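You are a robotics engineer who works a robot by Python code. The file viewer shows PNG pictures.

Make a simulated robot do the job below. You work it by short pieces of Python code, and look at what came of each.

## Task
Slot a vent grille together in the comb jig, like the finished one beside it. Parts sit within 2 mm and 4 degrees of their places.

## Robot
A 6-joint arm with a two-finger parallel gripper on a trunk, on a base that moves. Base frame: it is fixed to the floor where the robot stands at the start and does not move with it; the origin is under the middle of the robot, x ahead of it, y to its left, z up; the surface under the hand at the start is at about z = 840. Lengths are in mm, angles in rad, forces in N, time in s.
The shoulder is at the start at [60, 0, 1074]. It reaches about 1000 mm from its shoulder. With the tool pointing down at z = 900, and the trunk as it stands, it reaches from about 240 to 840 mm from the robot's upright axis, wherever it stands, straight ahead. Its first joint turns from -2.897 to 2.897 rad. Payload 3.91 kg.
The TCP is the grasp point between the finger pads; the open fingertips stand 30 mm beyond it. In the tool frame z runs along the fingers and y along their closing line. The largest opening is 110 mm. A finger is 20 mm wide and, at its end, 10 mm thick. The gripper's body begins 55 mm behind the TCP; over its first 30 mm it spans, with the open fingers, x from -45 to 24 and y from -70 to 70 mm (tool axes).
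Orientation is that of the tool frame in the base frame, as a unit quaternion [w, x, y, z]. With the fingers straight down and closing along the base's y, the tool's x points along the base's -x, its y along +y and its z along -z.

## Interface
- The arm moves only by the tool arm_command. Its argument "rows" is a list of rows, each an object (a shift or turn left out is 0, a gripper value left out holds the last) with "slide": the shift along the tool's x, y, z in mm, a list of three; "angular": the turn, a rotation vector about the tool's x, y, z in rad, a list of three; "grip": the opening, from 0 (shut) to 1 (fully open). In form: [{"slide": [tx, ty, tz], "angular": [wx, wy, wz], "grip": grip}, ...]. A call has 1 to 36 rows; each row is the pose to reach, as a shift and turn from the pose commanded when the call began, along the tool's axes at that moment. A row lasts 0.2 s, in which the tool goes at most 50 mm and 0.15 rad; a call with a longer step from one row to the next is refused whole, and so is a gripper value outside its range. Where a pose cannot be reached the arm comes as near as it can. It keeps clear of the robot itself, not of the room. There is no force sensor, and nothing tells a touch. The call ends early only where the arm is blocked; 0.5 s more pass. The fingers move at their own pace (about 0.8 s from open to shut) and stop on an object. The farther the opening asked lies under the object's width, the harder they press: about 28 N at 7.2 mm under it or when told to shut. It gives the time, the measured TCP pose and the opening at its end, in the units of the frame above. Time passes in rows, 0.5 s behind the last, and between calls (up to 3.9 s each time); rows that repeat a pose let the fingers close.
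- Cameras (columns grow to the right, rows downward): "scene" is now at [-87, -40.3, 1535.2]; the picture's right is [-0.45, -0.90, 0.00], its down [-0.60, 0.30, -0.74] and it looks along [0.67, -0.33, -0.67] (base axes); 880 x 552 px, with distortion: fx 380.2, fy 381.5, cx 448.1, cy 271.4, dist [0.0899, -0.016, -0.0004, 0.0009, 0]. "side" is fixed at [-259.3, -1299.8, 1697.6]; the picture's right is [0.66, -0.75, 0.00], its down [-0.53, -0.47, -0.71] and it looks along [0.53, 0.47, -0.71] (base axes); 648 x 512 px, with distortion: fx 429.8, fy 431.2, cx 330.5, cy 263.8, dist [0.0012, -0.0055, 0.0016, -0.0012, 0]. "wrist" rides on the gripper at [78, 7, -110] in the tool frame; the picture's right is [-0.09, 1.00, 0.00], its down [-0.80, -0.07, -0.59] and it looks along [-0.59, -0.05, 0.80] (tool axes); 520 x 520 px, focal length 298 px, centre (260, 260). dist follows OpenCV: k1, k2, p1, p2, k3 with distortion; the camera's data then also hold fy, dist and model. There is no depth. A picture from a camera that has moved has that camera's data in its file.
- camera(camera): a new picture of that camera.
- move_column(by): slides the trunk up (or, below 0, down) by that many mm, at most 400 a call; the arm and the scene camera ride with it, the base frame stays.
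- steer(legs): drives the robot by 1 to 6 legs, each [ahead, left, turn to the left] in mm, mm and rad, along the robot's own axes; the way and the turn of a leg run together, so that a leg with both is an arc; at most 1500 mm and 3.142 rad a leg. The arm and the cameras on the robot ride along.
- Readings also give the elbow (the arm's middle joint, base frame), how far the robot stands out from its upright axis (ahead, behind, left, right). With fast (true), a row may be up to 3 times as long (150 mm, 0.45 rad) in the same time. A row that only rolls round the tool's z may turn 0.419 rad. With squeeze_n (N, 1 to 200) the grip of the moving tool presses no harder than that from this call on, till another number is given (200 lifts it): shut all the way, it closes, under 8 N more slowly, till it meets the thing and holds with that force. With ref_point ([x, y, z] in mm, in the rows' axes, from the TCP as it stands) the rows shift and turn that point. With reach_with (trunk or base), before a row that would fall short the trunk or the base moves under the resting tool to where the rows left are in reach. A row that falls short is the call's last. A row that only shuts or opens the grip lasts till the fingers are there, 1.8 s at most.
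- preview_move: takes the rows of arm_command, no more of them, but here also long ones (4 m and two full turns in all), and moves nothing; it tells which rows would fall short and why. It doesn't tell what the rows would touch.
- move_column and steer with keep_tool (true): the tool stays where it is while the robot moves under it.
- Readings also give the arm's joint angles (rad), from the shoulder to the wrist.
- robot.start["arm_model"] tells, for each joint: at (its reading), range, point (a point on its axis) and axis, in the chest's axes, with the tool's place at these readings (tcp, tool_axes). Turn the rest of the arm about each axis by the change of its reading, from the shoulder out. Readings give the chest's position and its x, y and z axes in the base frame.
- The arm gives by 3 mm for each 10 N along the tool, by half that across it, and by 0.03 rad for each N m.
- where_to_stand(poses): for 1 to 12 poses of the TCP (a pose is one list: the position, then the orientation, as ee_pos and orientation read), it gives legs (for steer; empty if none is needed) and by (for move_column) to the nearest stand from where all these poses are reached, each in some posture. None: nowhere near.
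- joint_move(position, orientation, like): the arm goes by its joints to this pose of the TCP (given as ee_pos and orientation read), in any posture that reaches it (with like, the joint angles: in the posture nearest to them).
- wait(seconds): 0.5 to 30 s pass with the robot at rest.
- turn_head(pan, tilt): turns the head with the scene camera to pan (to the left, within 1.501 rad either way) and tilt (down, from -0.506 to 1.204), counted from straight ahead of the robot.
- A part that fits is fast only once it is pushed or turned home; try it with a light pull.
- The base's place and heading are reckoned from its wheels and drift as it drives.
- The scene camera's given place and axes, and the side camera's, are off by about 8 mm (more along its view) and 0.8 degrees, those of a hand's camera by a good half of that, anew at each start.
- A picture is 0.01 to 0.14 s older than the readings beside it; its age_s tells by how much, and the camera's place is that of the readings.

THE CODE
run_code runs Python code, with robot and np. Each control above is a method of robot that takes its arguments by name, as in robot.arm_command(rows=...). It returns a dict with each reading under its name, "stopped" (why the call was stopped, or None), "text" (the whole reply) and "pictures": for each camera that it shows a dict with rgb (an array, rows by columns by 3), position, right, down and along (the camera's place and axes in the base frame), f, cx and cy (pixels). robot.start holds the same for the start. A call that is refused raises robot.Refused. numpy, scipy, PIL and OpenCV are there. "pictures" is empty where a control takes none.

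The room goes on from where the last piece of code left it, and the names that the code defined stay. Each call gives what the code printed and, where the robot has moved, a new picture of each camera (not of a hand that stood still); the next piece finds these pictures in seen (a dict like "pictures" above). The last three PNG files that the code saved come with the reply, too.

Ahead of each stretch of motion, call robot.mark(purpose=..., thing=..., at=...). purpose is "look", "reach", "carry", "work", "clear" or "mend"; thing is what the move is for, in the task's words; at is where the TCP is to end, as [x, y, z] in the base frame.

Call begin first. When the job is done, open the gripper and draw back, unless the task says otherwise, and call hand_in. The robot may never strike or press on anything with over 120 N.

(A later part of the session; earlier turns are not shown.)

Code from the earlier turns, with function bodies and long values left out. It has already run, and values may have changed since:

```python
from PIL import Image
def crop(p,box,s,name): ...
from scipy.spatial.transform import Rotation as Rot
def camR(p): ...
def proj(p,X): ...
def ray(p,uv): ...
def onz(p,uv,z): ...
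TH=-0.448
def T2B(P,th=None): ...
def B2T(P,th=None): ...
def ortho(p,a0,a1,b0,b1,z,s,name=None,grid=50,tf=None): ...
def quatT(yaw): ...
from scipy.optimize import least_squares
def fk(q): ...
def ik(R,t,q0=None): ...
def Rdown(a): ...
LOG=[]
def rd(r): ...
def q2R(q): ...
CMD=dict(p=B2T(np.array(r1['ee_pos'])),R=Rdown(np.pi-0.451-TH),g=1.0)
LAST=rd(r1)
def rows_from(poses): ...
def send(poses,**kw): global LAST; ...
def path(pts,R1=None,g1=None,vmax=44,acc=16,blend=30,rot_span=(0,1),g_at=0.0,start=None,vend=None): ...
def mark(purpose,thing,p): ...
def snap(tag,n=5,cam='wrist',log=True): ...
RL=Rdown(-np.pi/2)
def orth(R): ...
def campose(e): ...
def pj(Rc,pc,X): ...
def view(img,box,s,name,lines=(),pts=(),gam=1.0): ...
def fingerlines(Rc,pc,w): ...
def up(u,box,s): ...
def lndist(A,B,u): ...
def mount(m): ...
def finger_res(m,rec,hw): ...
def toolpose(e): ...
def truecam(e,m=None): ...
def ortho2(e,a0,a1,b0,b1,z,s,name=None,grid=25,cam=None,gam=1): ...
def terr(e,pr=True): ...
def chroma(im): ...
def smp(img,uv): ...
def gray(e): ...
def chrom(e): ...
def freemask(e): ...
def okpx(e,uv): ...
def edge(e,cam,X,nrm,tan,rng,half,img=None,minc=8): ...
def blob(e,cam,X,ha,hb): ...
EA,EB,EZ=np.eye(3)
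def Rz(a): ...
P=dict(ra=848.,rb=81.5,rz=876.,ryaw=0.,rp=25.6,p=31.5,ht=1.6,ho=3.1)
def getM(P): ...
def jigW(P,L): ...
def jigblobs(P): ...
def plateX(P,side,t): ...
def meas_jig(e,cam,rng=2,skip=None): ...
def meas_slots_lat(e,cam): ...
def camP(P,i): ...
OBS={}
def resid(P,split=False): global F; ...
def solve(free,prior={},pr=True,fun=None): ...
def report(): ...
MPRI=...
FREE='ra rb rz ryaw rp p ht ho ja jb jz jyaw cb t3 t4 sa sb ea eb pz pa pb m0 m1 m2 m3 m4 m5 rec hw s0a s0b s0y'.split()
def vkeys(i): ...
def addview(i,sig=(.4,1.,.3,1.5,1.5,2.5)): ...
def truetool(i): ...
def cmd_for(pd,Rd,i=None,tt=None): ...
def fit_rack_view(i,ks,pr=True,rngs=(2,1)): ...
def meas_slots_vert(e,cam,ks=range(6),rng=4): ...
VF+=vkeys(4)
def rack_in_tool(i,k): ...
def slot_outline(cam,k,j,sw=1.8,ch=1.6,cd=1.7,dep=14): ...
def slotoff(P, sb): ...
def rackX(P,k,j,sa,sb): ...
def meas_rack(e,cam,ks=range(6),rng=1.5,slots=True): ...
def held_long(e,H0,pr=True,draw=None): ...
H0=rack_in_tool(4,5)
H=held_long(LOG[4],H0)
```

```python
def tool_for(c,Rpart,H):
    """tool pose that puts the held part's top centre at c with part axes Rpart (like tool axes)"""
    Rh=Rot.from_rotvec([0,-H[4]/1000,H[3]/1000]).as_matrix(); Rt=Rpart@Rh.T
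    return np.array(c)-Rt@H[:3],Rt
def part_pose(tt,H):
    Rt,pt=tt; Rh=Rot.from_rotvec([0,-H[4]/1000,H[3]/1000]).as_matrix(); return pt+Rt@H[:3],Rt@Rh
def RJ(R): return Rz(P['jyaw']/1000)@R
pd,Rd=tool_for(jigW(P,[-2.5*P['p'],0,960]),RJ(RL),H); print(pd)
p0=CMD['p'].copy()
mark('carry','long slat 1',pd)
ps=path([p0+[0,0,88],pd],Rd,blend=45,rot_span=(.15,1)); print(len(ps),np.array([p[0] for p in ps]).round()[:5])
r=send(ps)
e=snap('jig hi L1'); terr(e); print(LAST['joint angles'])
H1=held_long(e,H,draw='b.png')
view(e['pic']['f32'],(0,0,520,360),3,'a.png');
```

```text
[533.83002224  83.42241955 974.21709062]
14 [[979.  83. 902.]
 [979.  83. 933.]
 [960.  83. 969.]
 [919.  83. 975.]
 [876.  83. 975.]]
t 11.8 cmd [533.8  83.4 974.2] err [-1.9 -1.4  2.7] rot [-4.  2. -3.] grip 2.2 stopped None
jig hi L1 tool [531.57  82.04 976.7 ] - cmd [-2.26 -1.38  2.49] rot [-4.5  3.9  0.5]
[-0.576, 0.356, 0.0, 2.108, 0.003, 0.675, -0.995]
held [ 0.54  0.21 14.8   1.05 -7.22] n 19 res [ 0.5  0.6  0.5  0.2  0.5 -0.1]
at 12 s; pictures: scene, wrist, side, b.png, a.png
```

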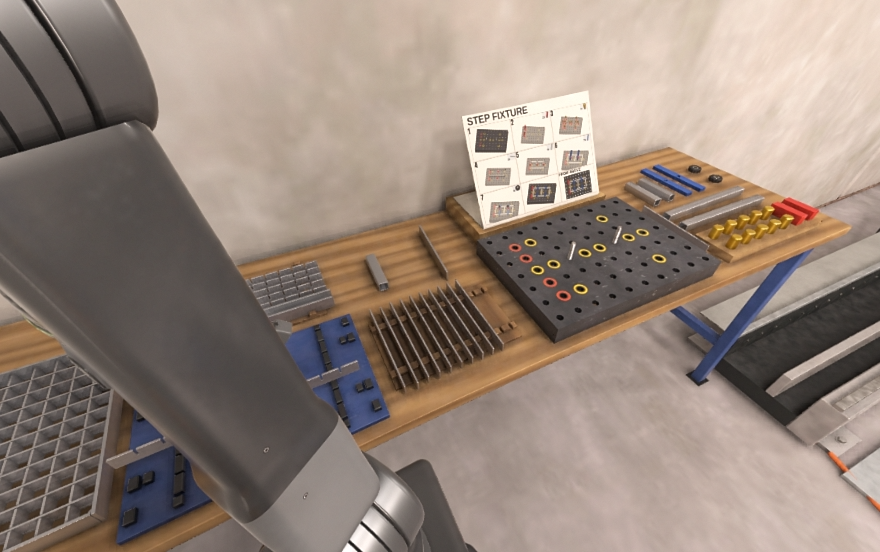

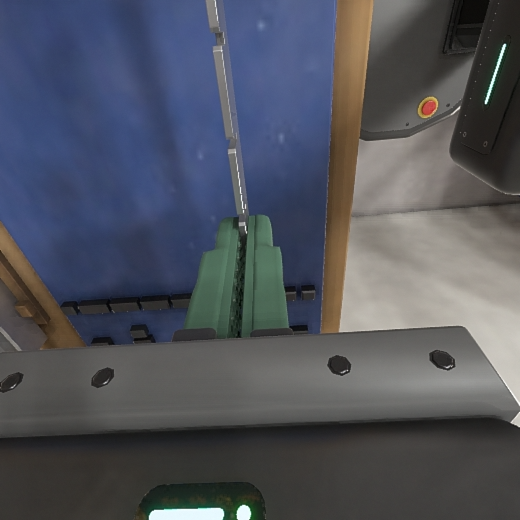

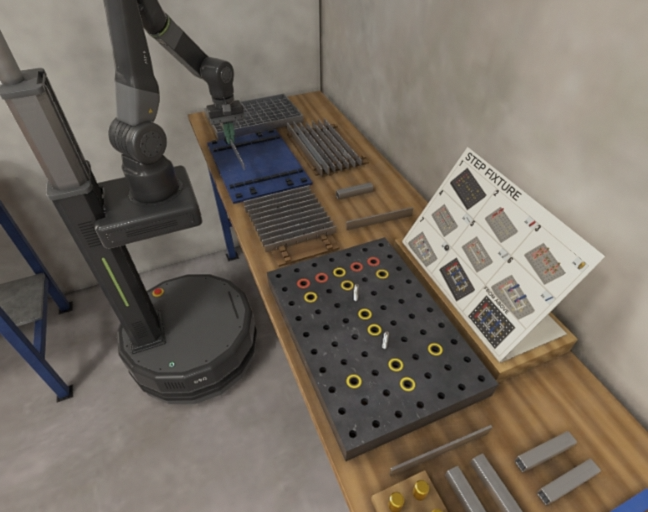

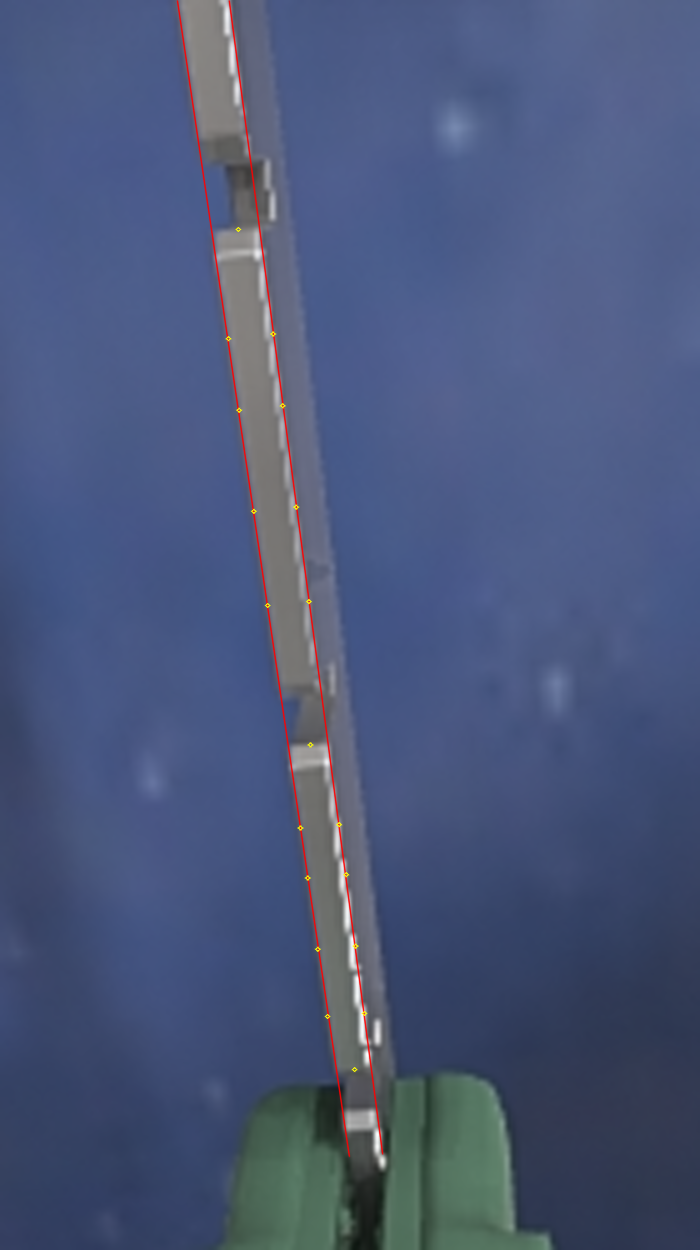

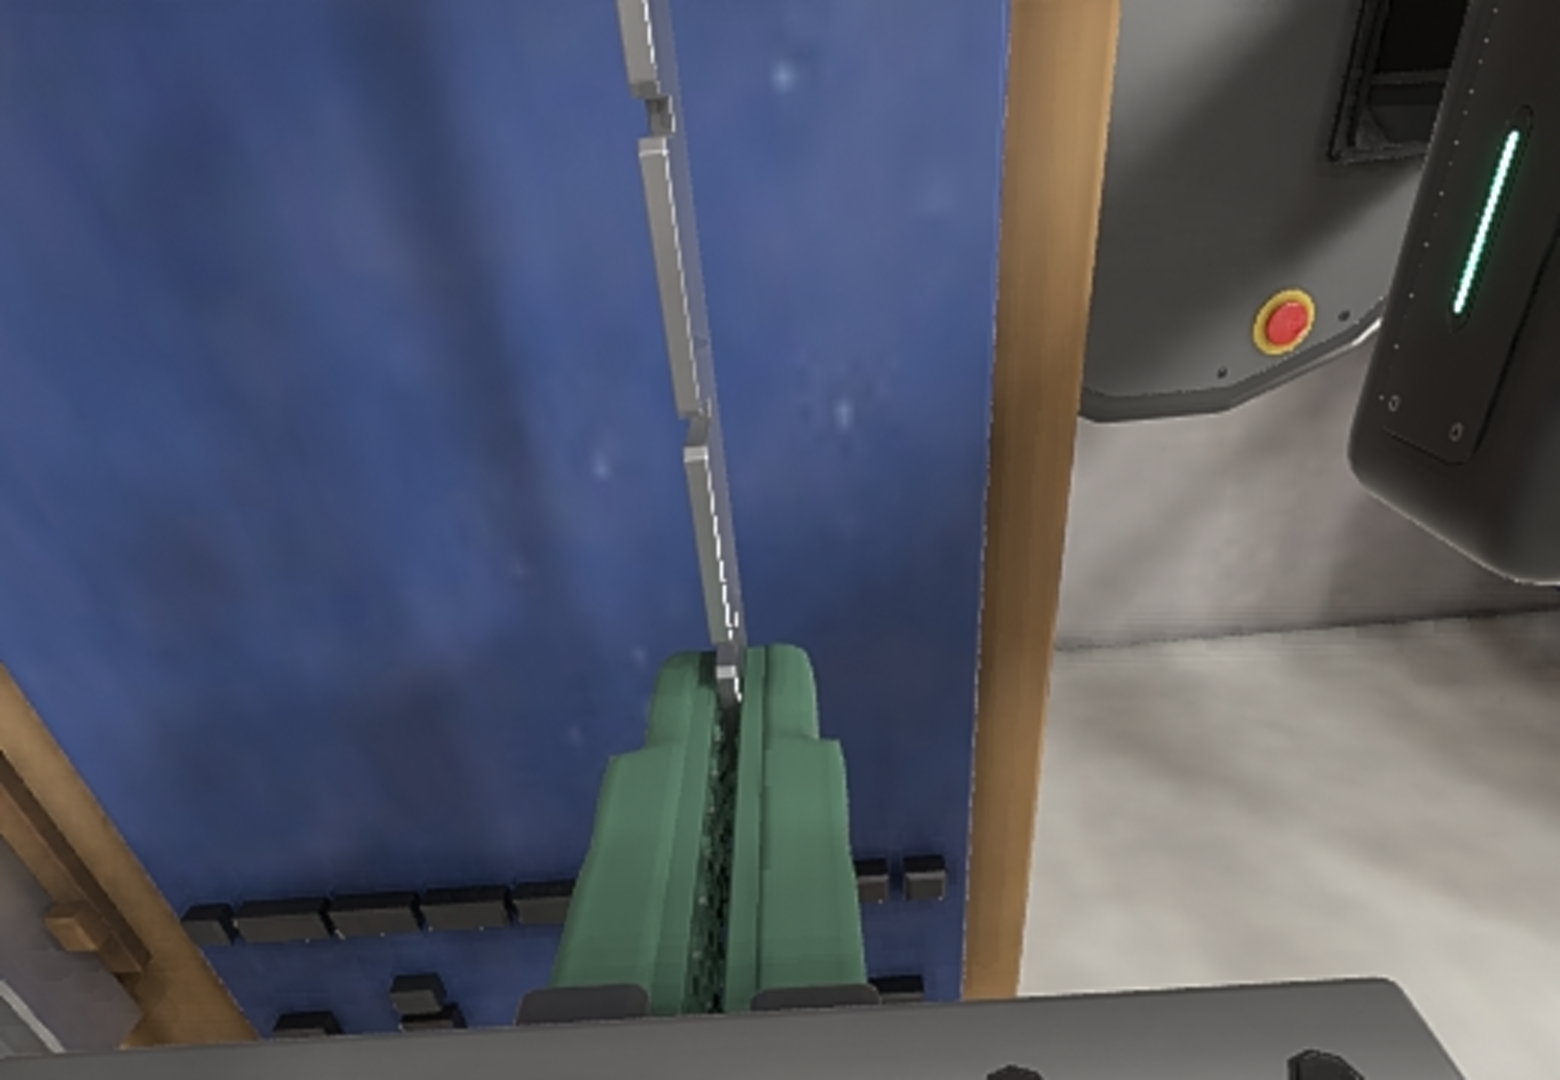

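```python
i=5; addview(i,(.5,.6,.3,1.5,1.5,2.5)); VF+=vkeys(i)
for it in range(3):
    o={}; o['blob'],o['plate']=meas_jig(LOG[i],camP(P,i),3 if it==0 else 1.5); OBS[i]=o
    print(o['blob'][:,0],o['plate'][:,0])
    solve(FREE+VF,MPRI,it==2)
report(); M=getM(P)
def boxlines(cam,c,h,z0,z1,tf,col=(255,0,0)):
    V=[[c[0]+x*h[0],c[1]+y*h[1]] for x,y in((-1,-1),(1,-1),(1,1),(-1,1))]; L=[]
    for n in range(4):
        a,b=V[n],V[(n+1)%4]
        for A,B in(([*a,z1],[*b,z1]),([*a,z0],[*b,z0]),([*a,z0],[*a,z1])):
            A,B=tf(A),tf(B)
            if min(((A-cam[1])@cam[0])[2],((B-cam[1])@cam[0])[2])>20: L.append((pj(*cam,A),pj(*cam,B),col))
    return L
def jiglines(cam):
    X,Hh=jigblobs(P); L=[]
    for x,h in zip(X,Hh): L+=boxlines(cam,[0,0],h,P['pz'],P['jz'],lambda v:np.array([x[0]+v[0],x[1]+v[1],v[2]]))
    return L
cam=camP(P,5)
a=view(LOG[5]['pic']['f32'],(40,275,200,350),10,None,jiglines(cam),gam=.6); b=view(LOG[5]['pic']['f32'],(40,275,200,350),10,None,gam=.6); Image.fromarray(np.vstack([a,b])).save('a.png')
view(LOG[2]['pic']['f32'],(440,230,520,330),12,'b.png',jiglines(camP(P,2)),gam=.7);
```

```text
[15.] [1. 1. 1. 1. 1. 1. 1. 1. 1. 1. 1. 1. 1.]
[15.] [0. 0. 1. 1. 1. 1. 1. 1. 1. 1. 1. 1. 1. 1. 1.]
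[15.] [0. 0. 0. 0. 0. 0. 0. 1. 1. 1. 1. 1. 1. 1. 1. 1. 1. 1. 1. 1.]
ra 847.49±0.25, rb 82.64±0.51, rz 874.20±0.43, ryaw -3.97±1.67, rp 25.80±0.04, p 31.80±0.04, ht 1.64±0.02, ho 2.39±0.07, ja 612.82±0.31, jb 83.10±0.63, jz 857.68±1.06, jyaw -2.60±1.71, cb 128.24±0.37, t3 96.76±0.43, t4 124.59±0.40, sa 114.49±0.40, sb 188.28±0.53, ea 64.32±0.30, eb 170.36±0.55, pz 848.12±1.04, pa 141.28±0.41, pb 205.70±0.52, m0 0.51±0.22, m1 7.35±0.18, m2 9.80±0.37, m3 -0.72±0.95, m4 2.89±1.26, m5 -0.17±1.14, rec 0.92±0.11, hw 9.76±0.08, s0a 0.77±0.82, s0b 4.32±1.04, s0y -6.54±2.01, v1_0 -0.28±0.35, v1_1 0.32±0.65, v1_2 0.24±0.26, v1_3 -0.32±1.18, v1_4 -0.12±1.08, v1_5 1.38±1.24, v2_0 -0.03±0.26, v2_1 0.40±0.53, v2_2 -0.21±0.22, v2_3 0.26±1.11, v2_4 -0.72±1.21, v2_5 -0.71±1.25, v3_0 -0.04±0.23, v3_1 -0.92±0.52, v3_2 -0.26±0.20, v3_3 -0.36±1.12, v3_4 -0.07±1.12, v3_5 -1.20±1.27, v4_0 0.02±0.24, v4_1 0.71±0.52, v4_2 0.22±0.21, v4_3 0.04±1.19, v4_4 -0.95±1.16, v4_5 -0.02±1.33, v5_0 0.52±0.39, v5_1 -0.17±0.54, v5_2 0.07±0.29, v5_3 -0.12±1.41, v5_4 -1.24±1.37, v5_5 0.33±1.62
{'fing': (20, 0.27), 'rack4': (62, 0.51), 'blob0': (14, 0.14), 'plate0': (24, 0.15), 'rack1': (169, 0.18), 'blob1': (26, 0.21), 'plate1': (36, 0.12), 'rack2': (135, 0.21), 'rack3': (97, 0.16), 'blob5': (2, 0.29), 'plate5': (20, 0.14)}
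at 12 s; pictures: a.png, b.png
```

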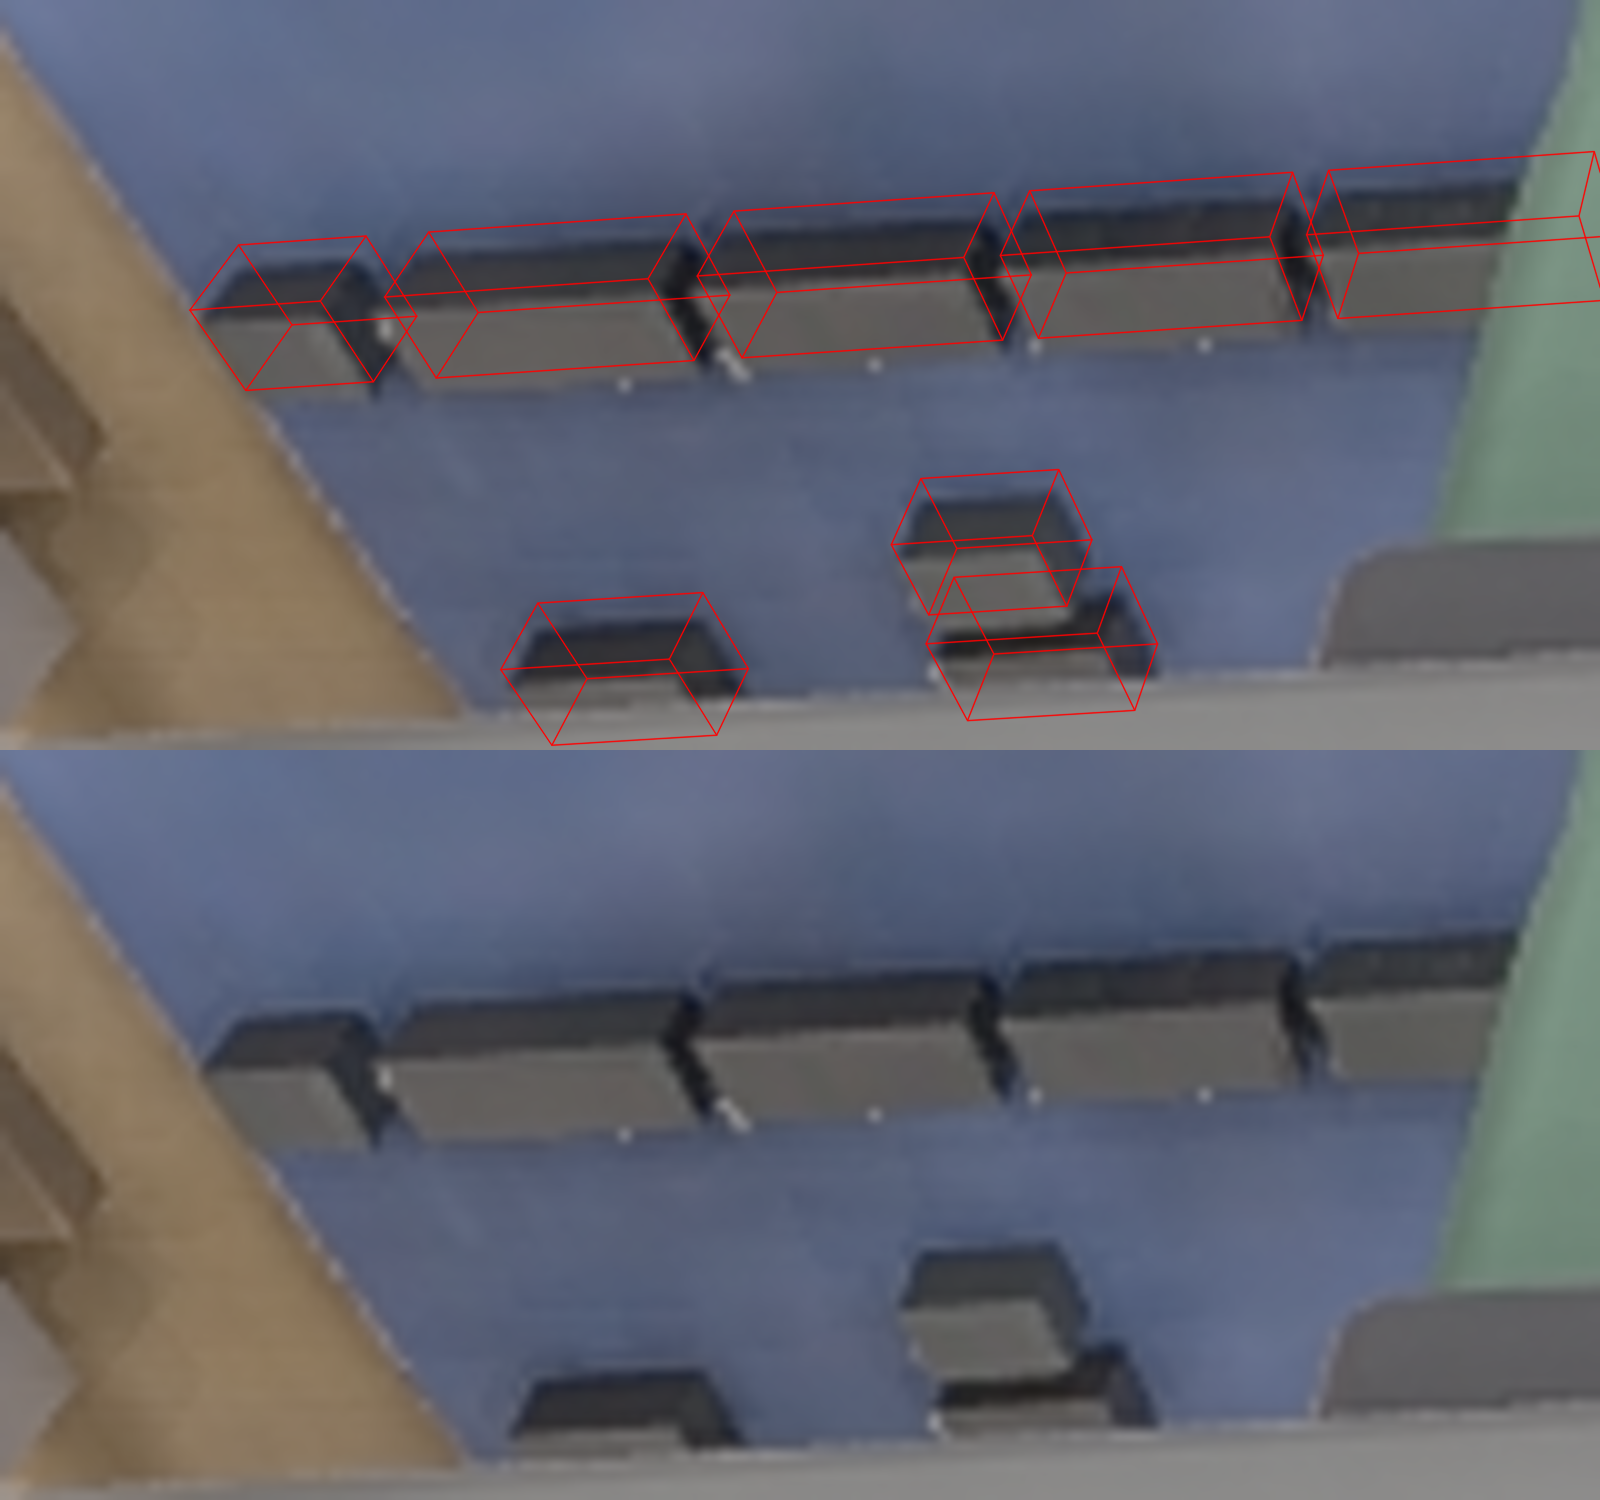

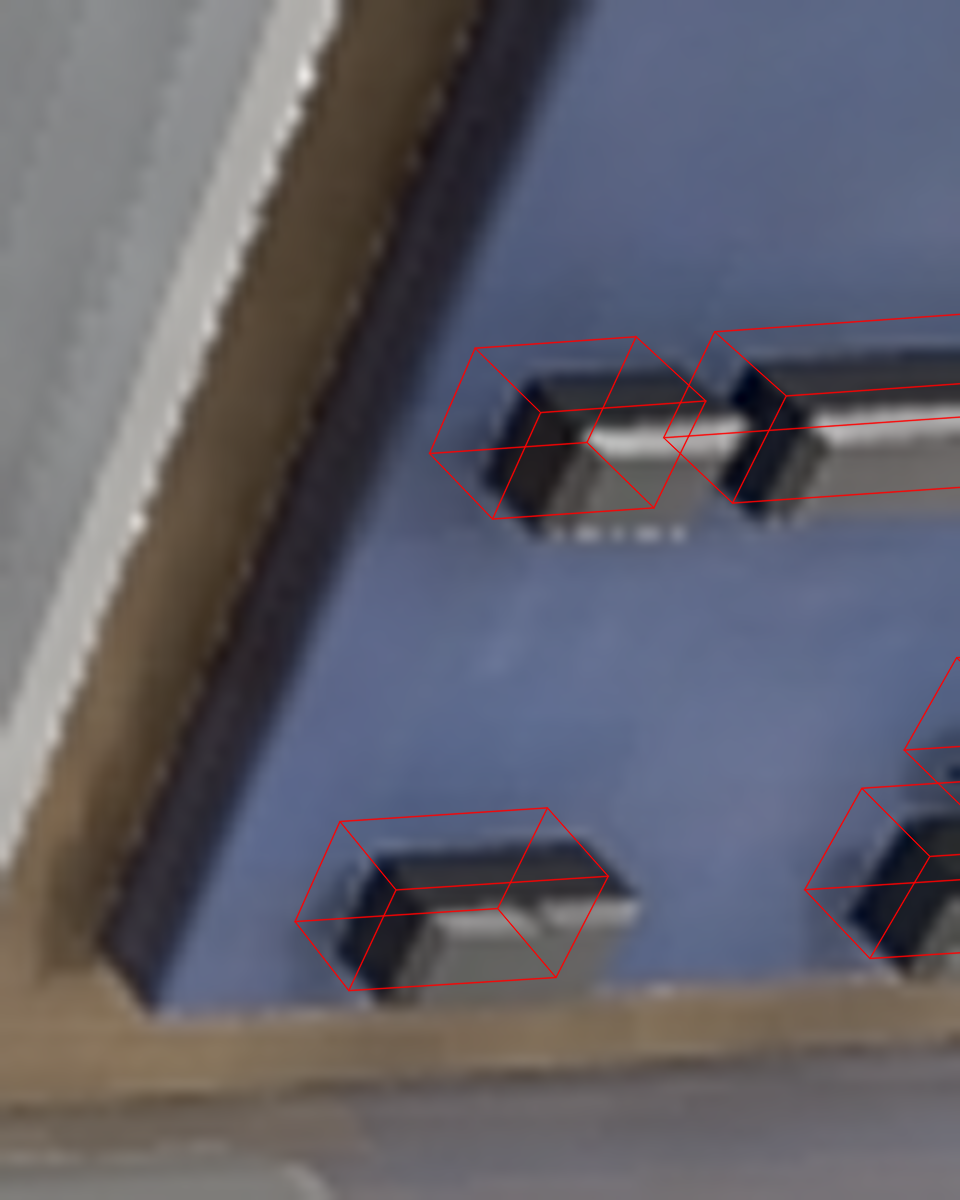

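```python
P.update(jz=862.,pz=852.,jc=1.8,cb=127.,cw=6.,gi=1.8,fa=113.,go=2.8,oa=130.5,e0=162.5,e1=174.5,e2=180.,e3=193.,ia=8.,ob=10.,ea=63.6,sa=113.3,pa=140.,pb=203.4)
def jigboxes(P):
    p=P['p']; B=[]; OP=[]
    ed=[-P['oa'],-P['fa']-P['go'],-P['fa']+P['go']]
    for k in np.arange(-2.5,3): ed+=[k*p-P['gi'],k*p+P['gi']]
    ed+=[P['fa']-P['go'],P['fa']+P['go'],P['oa']]
    for s in(-1,1):
        for k in range(9): B.append([ed[2*k],ed[2*k+1],s*P['cb']-P['cw'],s*P['cb']+P['cw']]); OP.append([k==0,k==8,1,1])
        o=lambda x,y: sorted([s*x,s*y])
        for t in(-1,1):
            B.append([t*P['sa']-P['ob'],t*P['sa']+P['ob'],*o(P['e2'],P['e3'])]); OP.append([1,1,1,1])
            B.append([t*P['ea']-P['ob'],t*P['ea']+P['ob'],*o(P['e2'],P['e3'])]); OP.append([1,1,s<0,s>0])
            B.append([t*P['ea']-P['ia'],t*P['ea']+P['ia'],*o(P['e0'],P['e1'])]); OP.append([1,1,s>0,s<0])
    return np.array(B),np.array(OP,bool)
SN=np.array([-EA,EA,-EB,EB])
def boxX(P,bi,side,lev,B=None):
    B=jigboxes(P)[0] if B is None else B
    bi,side,lev=[np.asarray(v).astype(int) for v in(bi,side,lev)]; b=B[bi]
    am=(b[...,0]+b[...,1])/2; bm=(b[...,2]+b[...,3])/2
    return jigW(P,np.stack([np.choose(side,[b[...,0],b[...,1],am,am]),np.choose(side,[bm,bm,b[...,2],b[...,3]]),np.where(lev==0,P['pz'],P['jz']-P['jc'])],-1))
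def blue(e):
    if 'b' not in e: e['b']=np.asarray(e['pic'].get('f32',e['pic']['rgb']),np.float32)[...,2]
    return e['b']
OCC=[]   # boxes (lo, hi) in bench axes that may hide jig edges
def hidden(cam,X,boxes,pad=1.5):
    d=cam[1]-X
    for lo,hi in boxes:
        with np.errstate(divide='ignore',invalid='ignore'):
            t0=(lo-pad-X)/d; t1=(hi+pad-X)/d
        if max(np.minimum(t0,t1).max(),0)<min(np.maximum(t0,t1).min(),1): return True
    return False
def meas_boxes(e,cam,rng=1.5,occ=()):
    B,OP=jigboxes(P); O=[]
    for bi in range(len(B)):
        for side in range(4):
            n=SN[side]; tn=EB if side<2 else EA; half=(B[bi,3]-B[bi,2] if side<2 else B[bi,1]-B[bi,0])/2-3
            X=boxX(P,bi,side,1,B); d=cam[1]-X; t=d@n/d[2]
            if any(hidden(cam,X+s*half*tn,occ) for s in(-1,0,1)): continue
            ms=[]
            if t>.25:
                ms.append((1,edge(e,cam,X,n,tn,rng,half,minc=5)))
                if OP[bi,side] and t>.45:
                    X0=boxX(P,bi,side,0,B)
                    if not any(hidden(cam,X0+s*half*tn,occ) for s in(-1,0,1)): ms.append((0,edge(e,cam,X0,-n,tn,rng,half,img=blue(e),minc=5)))
            elif OP[bi,side]:
                if -1<t<.05: ms.append((1,edge(e,cam,X,-n,tn,rng,half,img=chrom(e),minc=.05)))
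            elif t>-.9: ms.append((1,edge(e,cam,X,n,tn,rng,half,minc=5)))
            O+=[(bi,side,l,*m[0],*m[1]) for l,m in ms if m]
    return np.array(O).reshape(-1,7)
def meas_plate(e,cam,rng=1.5,occ=()):
    E=[]
    for side,(n,tn,h) in enumerate([(EA,EB,190),(-EA,EB,190),(EB,EA,130),(-EB,EA,130)]):
        for t in np.arange(-h,h+1,20):
            Xp=plateX(P,side,t)
            if (Xp-cam[1])@n<5 or hidden(cam,Xp,occ,4): continue
            m=edge(e,cam,Xp,n,tn,rng,6,img=chrom(e),minc=.08)
            if m: E.append((side,t,*m[0],*m[1]))
    return np.array(E).reshape(-1,6)
EXTRA={}   # further kinds: name -> function(P, O) giving 3D points for rows [..., u, v, nx, ny]
def resid(P,split=False,views=None):
    out={'fing':finger_res(getM(P),P['rec'],P['hw'])/0.4} if views is None else {}
    B=jigboxes(P)[0]
    kinds=dict(rack=lambda P,O:rackX(P,*O[:,:4].T),box=lambda P,O:boxX(P,*O[:,:3].T,B),plate=lambda P,O:plateX(P,O[:,0],O[:,1]),**EXTRA)
    for i,o in OBS.items():
        if views is not None and i not in views: continue
        Rc,pc=camP(P,i)
        for k,fx in kinds.items():
            O=o.get(k,[])
            if len(O): out[k+str(i)]=((pj(Rc,pc,fx(P,O))-O[:,-4:-2])*O[:,-2:]).sum(1)/0.4
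    return out if split else np.concatenate(list(out.values())+[[0]])
JF='ja jb jz jyaw jc cb cw gi fa go oa e0 e1 e2 e3 ia ob ea sa pz pa pb'.split()
FREE='ra rb rz ryaw rp p ht ho m0 m1 m2 m3 m4 m5 rec hw s0a s0b s0y'.split()+JF
MPRI.update(jc=(1.8,.01),go=(2.8,.5),gi=(1.8,.5))
for it in range(4):
    for i in(0,1,2,5):
        OBS[i].pop('blob',None); cam=camP(P,i); OBS[i]['box']=meas_boxes(LOG[i],cam,2.5 if it<2 else 1.2); OBS[i]['plate']=meas_plate(LOG[i],cam,2.5 if it<2 else 1.2)
    solve(FREE+VF,MPRI,it==3)
report(); M=getM(P)
def jiglines(cam):
    L=[]
    for b in jigboxes(P)[0]: L+=boxlines(cam,[(b[0]+b[1])/2,(b[2]+b[3])/2],[(b[1]-b[0])/2,(b[3]-b[2])/2],P['pz'],P['jz']-P['jc'],lambda v:jigW(P,v))
    return L
view(LOG[5]['pic']['f32'],(40,270,330,350),5.5,'a.png',jiglines(camP(P,5)),OBS[5]['box'][:,3:5],gam=.6)
view(LOG[2]['pic']['f32'],(440,230,520,330),12,'b.png',jiglines(camP(P,2)),OBS[2]['box'][:,3:5],gam=.7);
```

```text
ra 847.49±0.24, rb 82.85±0.47, rz 873.68±0.42, ryaw -4.66±1.54, rp 25.83±0.03, p 31.83±0.04, ht 1.64±0.02, ho 2.40±0.07, m0 0.42±0.22, m1 7.57±0.17, m2 9.89±0.36, m3 -0.66±0.88, m4 1.12±1.14, m5 -0.04±1.08, rec 0.88±0.11, hw 9.75±0.08, s0a -0.67±0.64, s0b 4.48±0.78, s0y -5.49±1.64, ja 612.55±0.29, jb 83.67±0.54, jz 862.50±0.50, jyaw -4.13±1.53, jc 1.80±0.01, cb 127.55±0.19, cw 5.87±0.09, gi 2.04±0.09, fa 114.23±0.22, go 2.94±0.17, oa 130.39±0.26, e0 163.64±0.34, e1 175.13±0.36, e2 180.71±0.30, e3 193.97±0.32, ia 7.72±0.23, ob 9.37±0.20, ea 64.18±0.19, sa 114.08±0.27, pz 851.91±0.52, pa 139.90±0.20, pb 203.95±0.27, v1_0 -0.31±0.34, v1_1 1.11±0.58, v1_2 0.19±0.25, v1_3 0.17±1.11, v1_4 0.25±1.05, v1_5 0.97±1.17, v2_0 -0.14±0.25, v2_1 0.42±0.52, v2_2 -0.22±0.22, v2_3 0.04±1.08, v2_4 -1.10±1.16, v2_5 -0.15±1.18, v3_0 0.02±0.23, v3_1 -0.96±0.51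, v3_2 -0.43±0.19, v3_3 -0.16±1.11, v3_4 0.25±1.11, v3_5 -0.93±1.23, v4_0 0.12±0.23, v4_1 0.66±0.51, v4_2 0.02±0.20, v4_3 0.18±1.19, v4_4 -0.73±1.15, v4_5 0.24±1.30, v5_0 0.50±0.37, v5_1 -0.43±0.51, v5_2 0.61±0.25, v5_3 0.62±1.33, v5_4 -3.14±1.12, v5_5 -1.01±1.38
{'fing': (20, 0.33), 'rack4': (62, 0.49), 'box0': (54, 0.28), 'plate0': (23, 0.2), 'rack1': (169, 0.18), 'box1': (59, 0.36), 'plate1': (36, 0.23), 'rack2': (135, 0.21), 'box2': (11, 0.32), 'rack3': (97, 0.16), 'box5': (27, 0.33), 'plate5': (19, 0.37)}
at 12 s; pictures: a.png, b.png
```

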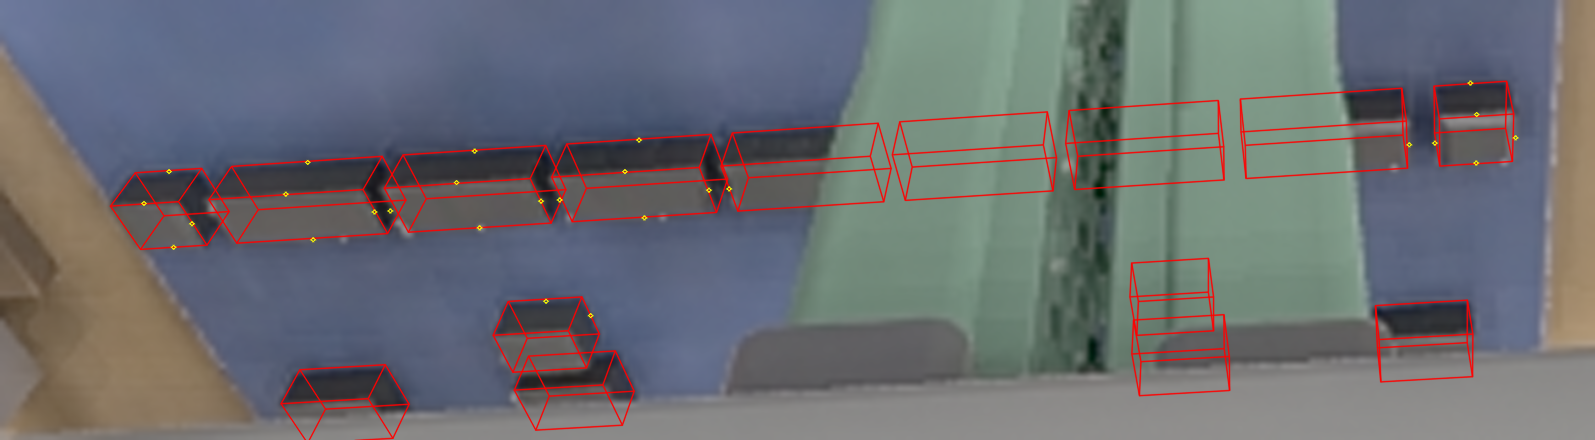

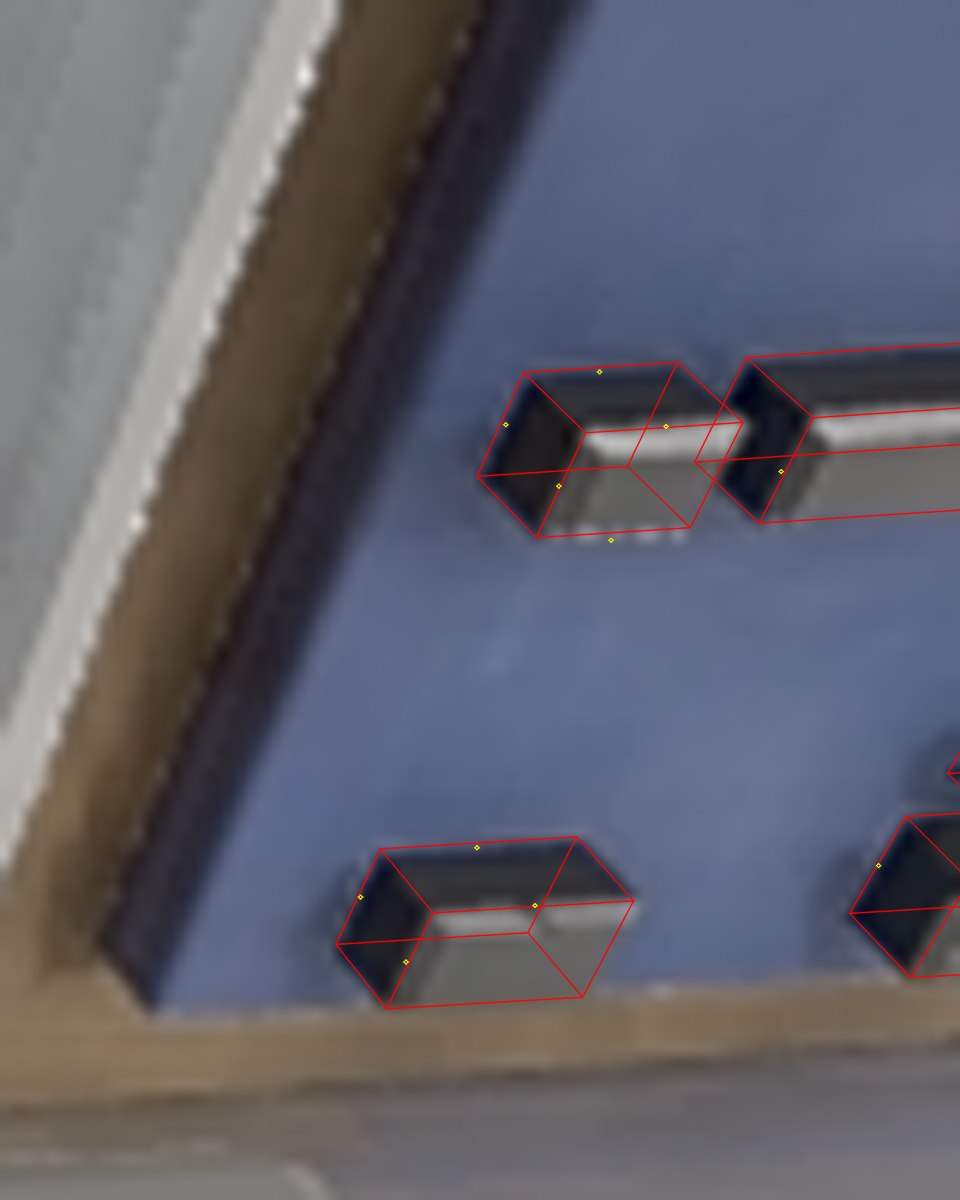

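```python
P['pbias']=0.; MPRI['pbias']=(0,.5)
_res=resid
def resid(P,split=False,views=None):
    out=_res(P,True,views)
    for k in out:
        if k.startswith('plate'): out[k]=out[k]+P['pbias']/.4
    return out if split else np.concatenate(list(out.values())+[[0]])
FREE+=['pbias']; solve(FREE+VF,MPRI); report(); M=getM(P)
SH=28.
H=held_long(LOG[5],rack_in_tool(4,5)); H[3]=-0.5; H[1]=0.2; H[2]=14.4
def show_part(i,H,tgt,Rt_=None):
    c,R=part_pose(truetool(i),H); d=1000*Rot.from_matrix(R@(RJ(RL) if Rt_ is None else Rt_).T).as_rotvec()
    print('part top centre - target',(c-tgt).round(2),'rot',d.round(1)); return c-tgt,d
seat=jigW(P,[-2.5*P['p'],0,P['pz']+SH]); show_part(5,H,seat)
pd,Rd=tool_for(seat+[0,0,15],RJ(RL),H); pc_,Rc_=cmd_for(pd,Rd)
mark('carry','long slat 1',pc_)
r=send(path([pc_],Rc_,acc=12))
e=snap('jig lo L1'); terr(e); print(LAST['joint angles'])
def fit_jig_view(i,occ=(),rngs=(2,1.2),sig=(.5,.6,.3,1.5,1.5,2.),pr=True):
    addview(i,sig)
    for rng in rngs:
        cam=camP(P,i); OBS.setdefault(i,{}).update(box=meas_boxes(LOG[i],cam,rng,occ),plate=meas_plate(LOG[i],cam,rng,occ))
        solve(vkeys(i),MPRI,pr and rng==rngs[-1],fun=lambda Q:resid(Q,views=[i]))
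    if pr: print({k:(len(v),round(float(np.sqrt(np.mean((v*.4)**2))),2)) for k,v in resid(P,True,[i]).items()})
i=len(LOG)-1; fit_jig_view(i); show_part(i,H,seat); held_long(e,H)
```

```text
ra 847.49±0.24, rb 82.84±0.47, rz 873.68±0.42, ryaw -4.62±1.54, rp 25.83±0.03, p 31.83±0.04, ht 1.64±0.02, ho 2.40±0.07, m0 0.46±0.22, m1 7.58±0.17, m2 9.91±0.36, m3 -0.94±0.91, m4 1.05±1.15, m5 -0.16±1.08, rec 0.89±0.11, hw 9.76±0.08, s0a -0.62±0.65, s0b 4.43±0.78, s0y -5.09±1.67, ja 612.50±0.30, jb 83.66±0.53, jz 862.52±0.50, jyaw -4.20±1.54, jc 1.80±0.01, cb 127.55±0.19, cw 5.86±0.09, gi 2.04±0.09, fa 114.22±0.22, go 2.96±0.17, oa 130.38±0.26, e0 163.66±0.34, e1 175.14±0.36, e2 180.72±0.30, e3 193.99±0.32, ia 7.71±0.23, ob 9.35±0.20, ea 64.20±0.19, sa 114.11±0.27, pz 851.90±0.52, pa 139.46±0.38, pb 203.49±0.43, pbias 0.34±0.25, v1_0 -0.37±0.34, v1_1 1.16±0.58, v1_2 0.18±0.25, v1_3 0.19±1.11, v1_4 0.39±1.06, v1_5 0.86±1.18, v2_0 -0.16±0.25, v2_1 0.39±0.52, v2_2 -0.21±0.22, v2_3 -0.06±1.08, v2_4 -1.00±1.17, v2_5 -0.18±1.18, v3_0 0.01±0.23, v3_1 -0.98±0.51, v3_2 -0.42±0.19, v3_3 -0.27±1.12, v3_4 0.31±1.11, v3_5 -0.97±1.23, v4_0 0.12±0.23, v4_1 0.65±0.51, v4_2 0.03±0.20, v4_3 0.10±1.19, v4_4 -0.68±1.15, v4_5 0.18±1.30, v5_0 0.62±0.38, v5_1 -0.42±0.51, v5_2 0.52±0.26, v5_3 0.54±1.33, v5_4 -2.86±1.15, v5_5 -0.60±1.41
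{'fing': (20, 0.34), 'rack4': (62, 0.5), 'box0': (54, 0.28), 'plate0': (23, 0.21), 'rack1': (169, 0.19), 'box1': (59, 0.35), 'plate1': (36, 0.22), 'rack2': (135, 0.21), 'box2': (11, 0.33), 'rack3': (97, 0.16), 'box5': (27, 0.34), 'plate5': (19, 0.35)}
held [ 0.36  0.14 15.11  2.53 -7.45] n 19 res [ 0.5  0.5  0.5  0.2  0.5 -0.1]
part top centre - target [-0.94 -2.69 82.93] rot [-4.   1.1  0.1]
t 13.8 cmd [534.8  86.1 906.3] err [-0.5 -0.5 -1.4] rot [-2.  2.  1.] grip 2.2 stopped None
jig lo L1 tool [533.98  85.99 905.36] - cmd [-0.78 -0.07 -0.93] rot [-0.4  2.8  1.1]
[-0.579, 0.578, 0.0, 2.15, 0.017, 0.407, -1.004]
v6_0 0.14±0.16, v6_1 -0.00±0.60, v6_2 -0.02±0.30, v6_3 -0.03±1.48, v6_4 -0.09±1.47, v6_5 -0.17±1.27
{'plate6': (9, 0.28)}
part top centre - target [ 0.97  1.79 11.04] rot [3.6 1.6 1. ]
held [-0.61 -0.07 16.88  1.7  -5.85] n 19 res [ 0.2  0.3  0.2 -0.1 -0.7  0.2]
at 14 s; pictures: scene, wrist, side
```

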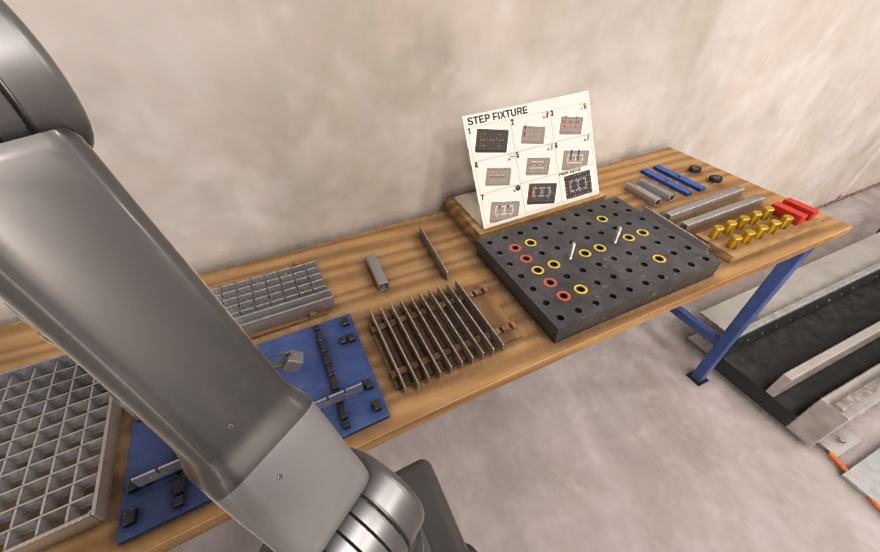

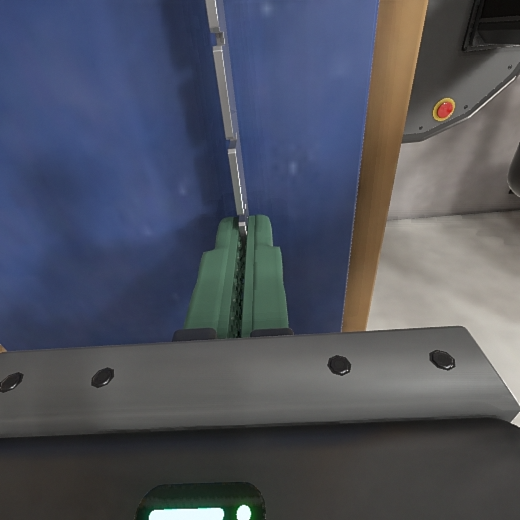

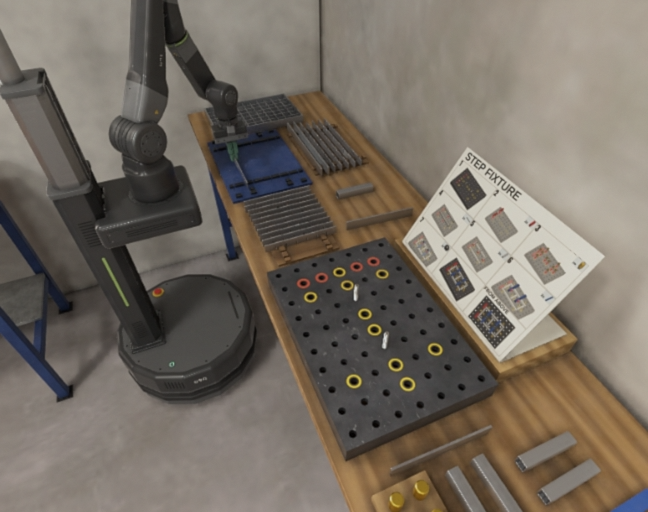

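```python
ims=[view(LOG[k]['pic']['f32'],(195,0,265,250),5,None) for k in(4,5,6)]
Image.fromarray(np.hstack(ims)).save('a.png')
s=snap('s',4,'scene')['pic']; crop(s,(100,320,400,550),5,'b.png')
BASE=np.array([0,0,0.]); 
def chest(e):
    return Rz(-0.451-TH), B2T(np.array([166.9,-102.6,1074.4]))
def jq(R,p,e,q0):
    Rc,pc=chest(e); return ik(Rc.T@R,Rc.T@(p-pc),q0)[0]
prev=None
for e in LOG[2:]:
    q0=np.array(e['r']['joint angles']); qc=jq(e['cmd']['R'],e['cmd']['p'],e,q0); qa=jq(*toolpose(e),e,q0)
    print('%-10s'%e['tag'],'err',(1000*(qa-qc))[[0,1,3,4,5,6]].round(1),' moved',None if prev is None else (1000*(qc-prev))[[0,1,3,4,5,6]].round(0),' read-cmd',(1000*(q0-qc))[[0,1,3,4,5,6]].round(0), e['r']['chest axes'][2],e['r']['trunk travel left (down, up)']); prev=qc
```

```text
rack hi    err [ 0.1 -2.3  3.6 -1.4  7.5 -3. ]  moved None  read-cmd [ -0. -10.  12.  -2.   3.  -0.] [0.0021, -0.0005, 1.0] [-489.0, 51.0]
rack lo    err [ 0.5 -1.4  1.7 -0.7  9.2 -3.7]  moved [ -10.   70.   83.    0. -153.   10.]  read-cmd [ 0. -9. 11. -2.  2. -3.] [0.0022, -0.0005, 1.0] [-489.0, 51.0]
grip L1    err [ 2.9 -5.1  6.3  5.6  4.2 -5.1]  moved [ -2.  44.  18.   2. -71.   8.]  read-cmd [  2. -12.  14.   4.  -4.  -3.] [0.0022, -0.0005, 1.0] [-489.0, 51.0]
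jig hi L1  err [-1.4 -9.6  2.2 -2.9 13.1  3.2]  moved [-341. -912. 1520.    9. -602.  331.]  read-cmd [ -1. -13.   0.  -7.  14.   8.] [0.0005, 0.0003, 1.0] [-489.0, 51.0]
jig lo L1  err [-0.4  2.8  0.3  3.  -0.5 -3.4]  moved [  -4.  212.   39.   13. -254.   -9.]  read-cmd [-0. -3.  4. -6. -1.  7.] [0.0008, 0.0003, 1.0] [-489.0, 51.0]
at 14 s; pictures: a.png, b.png
```

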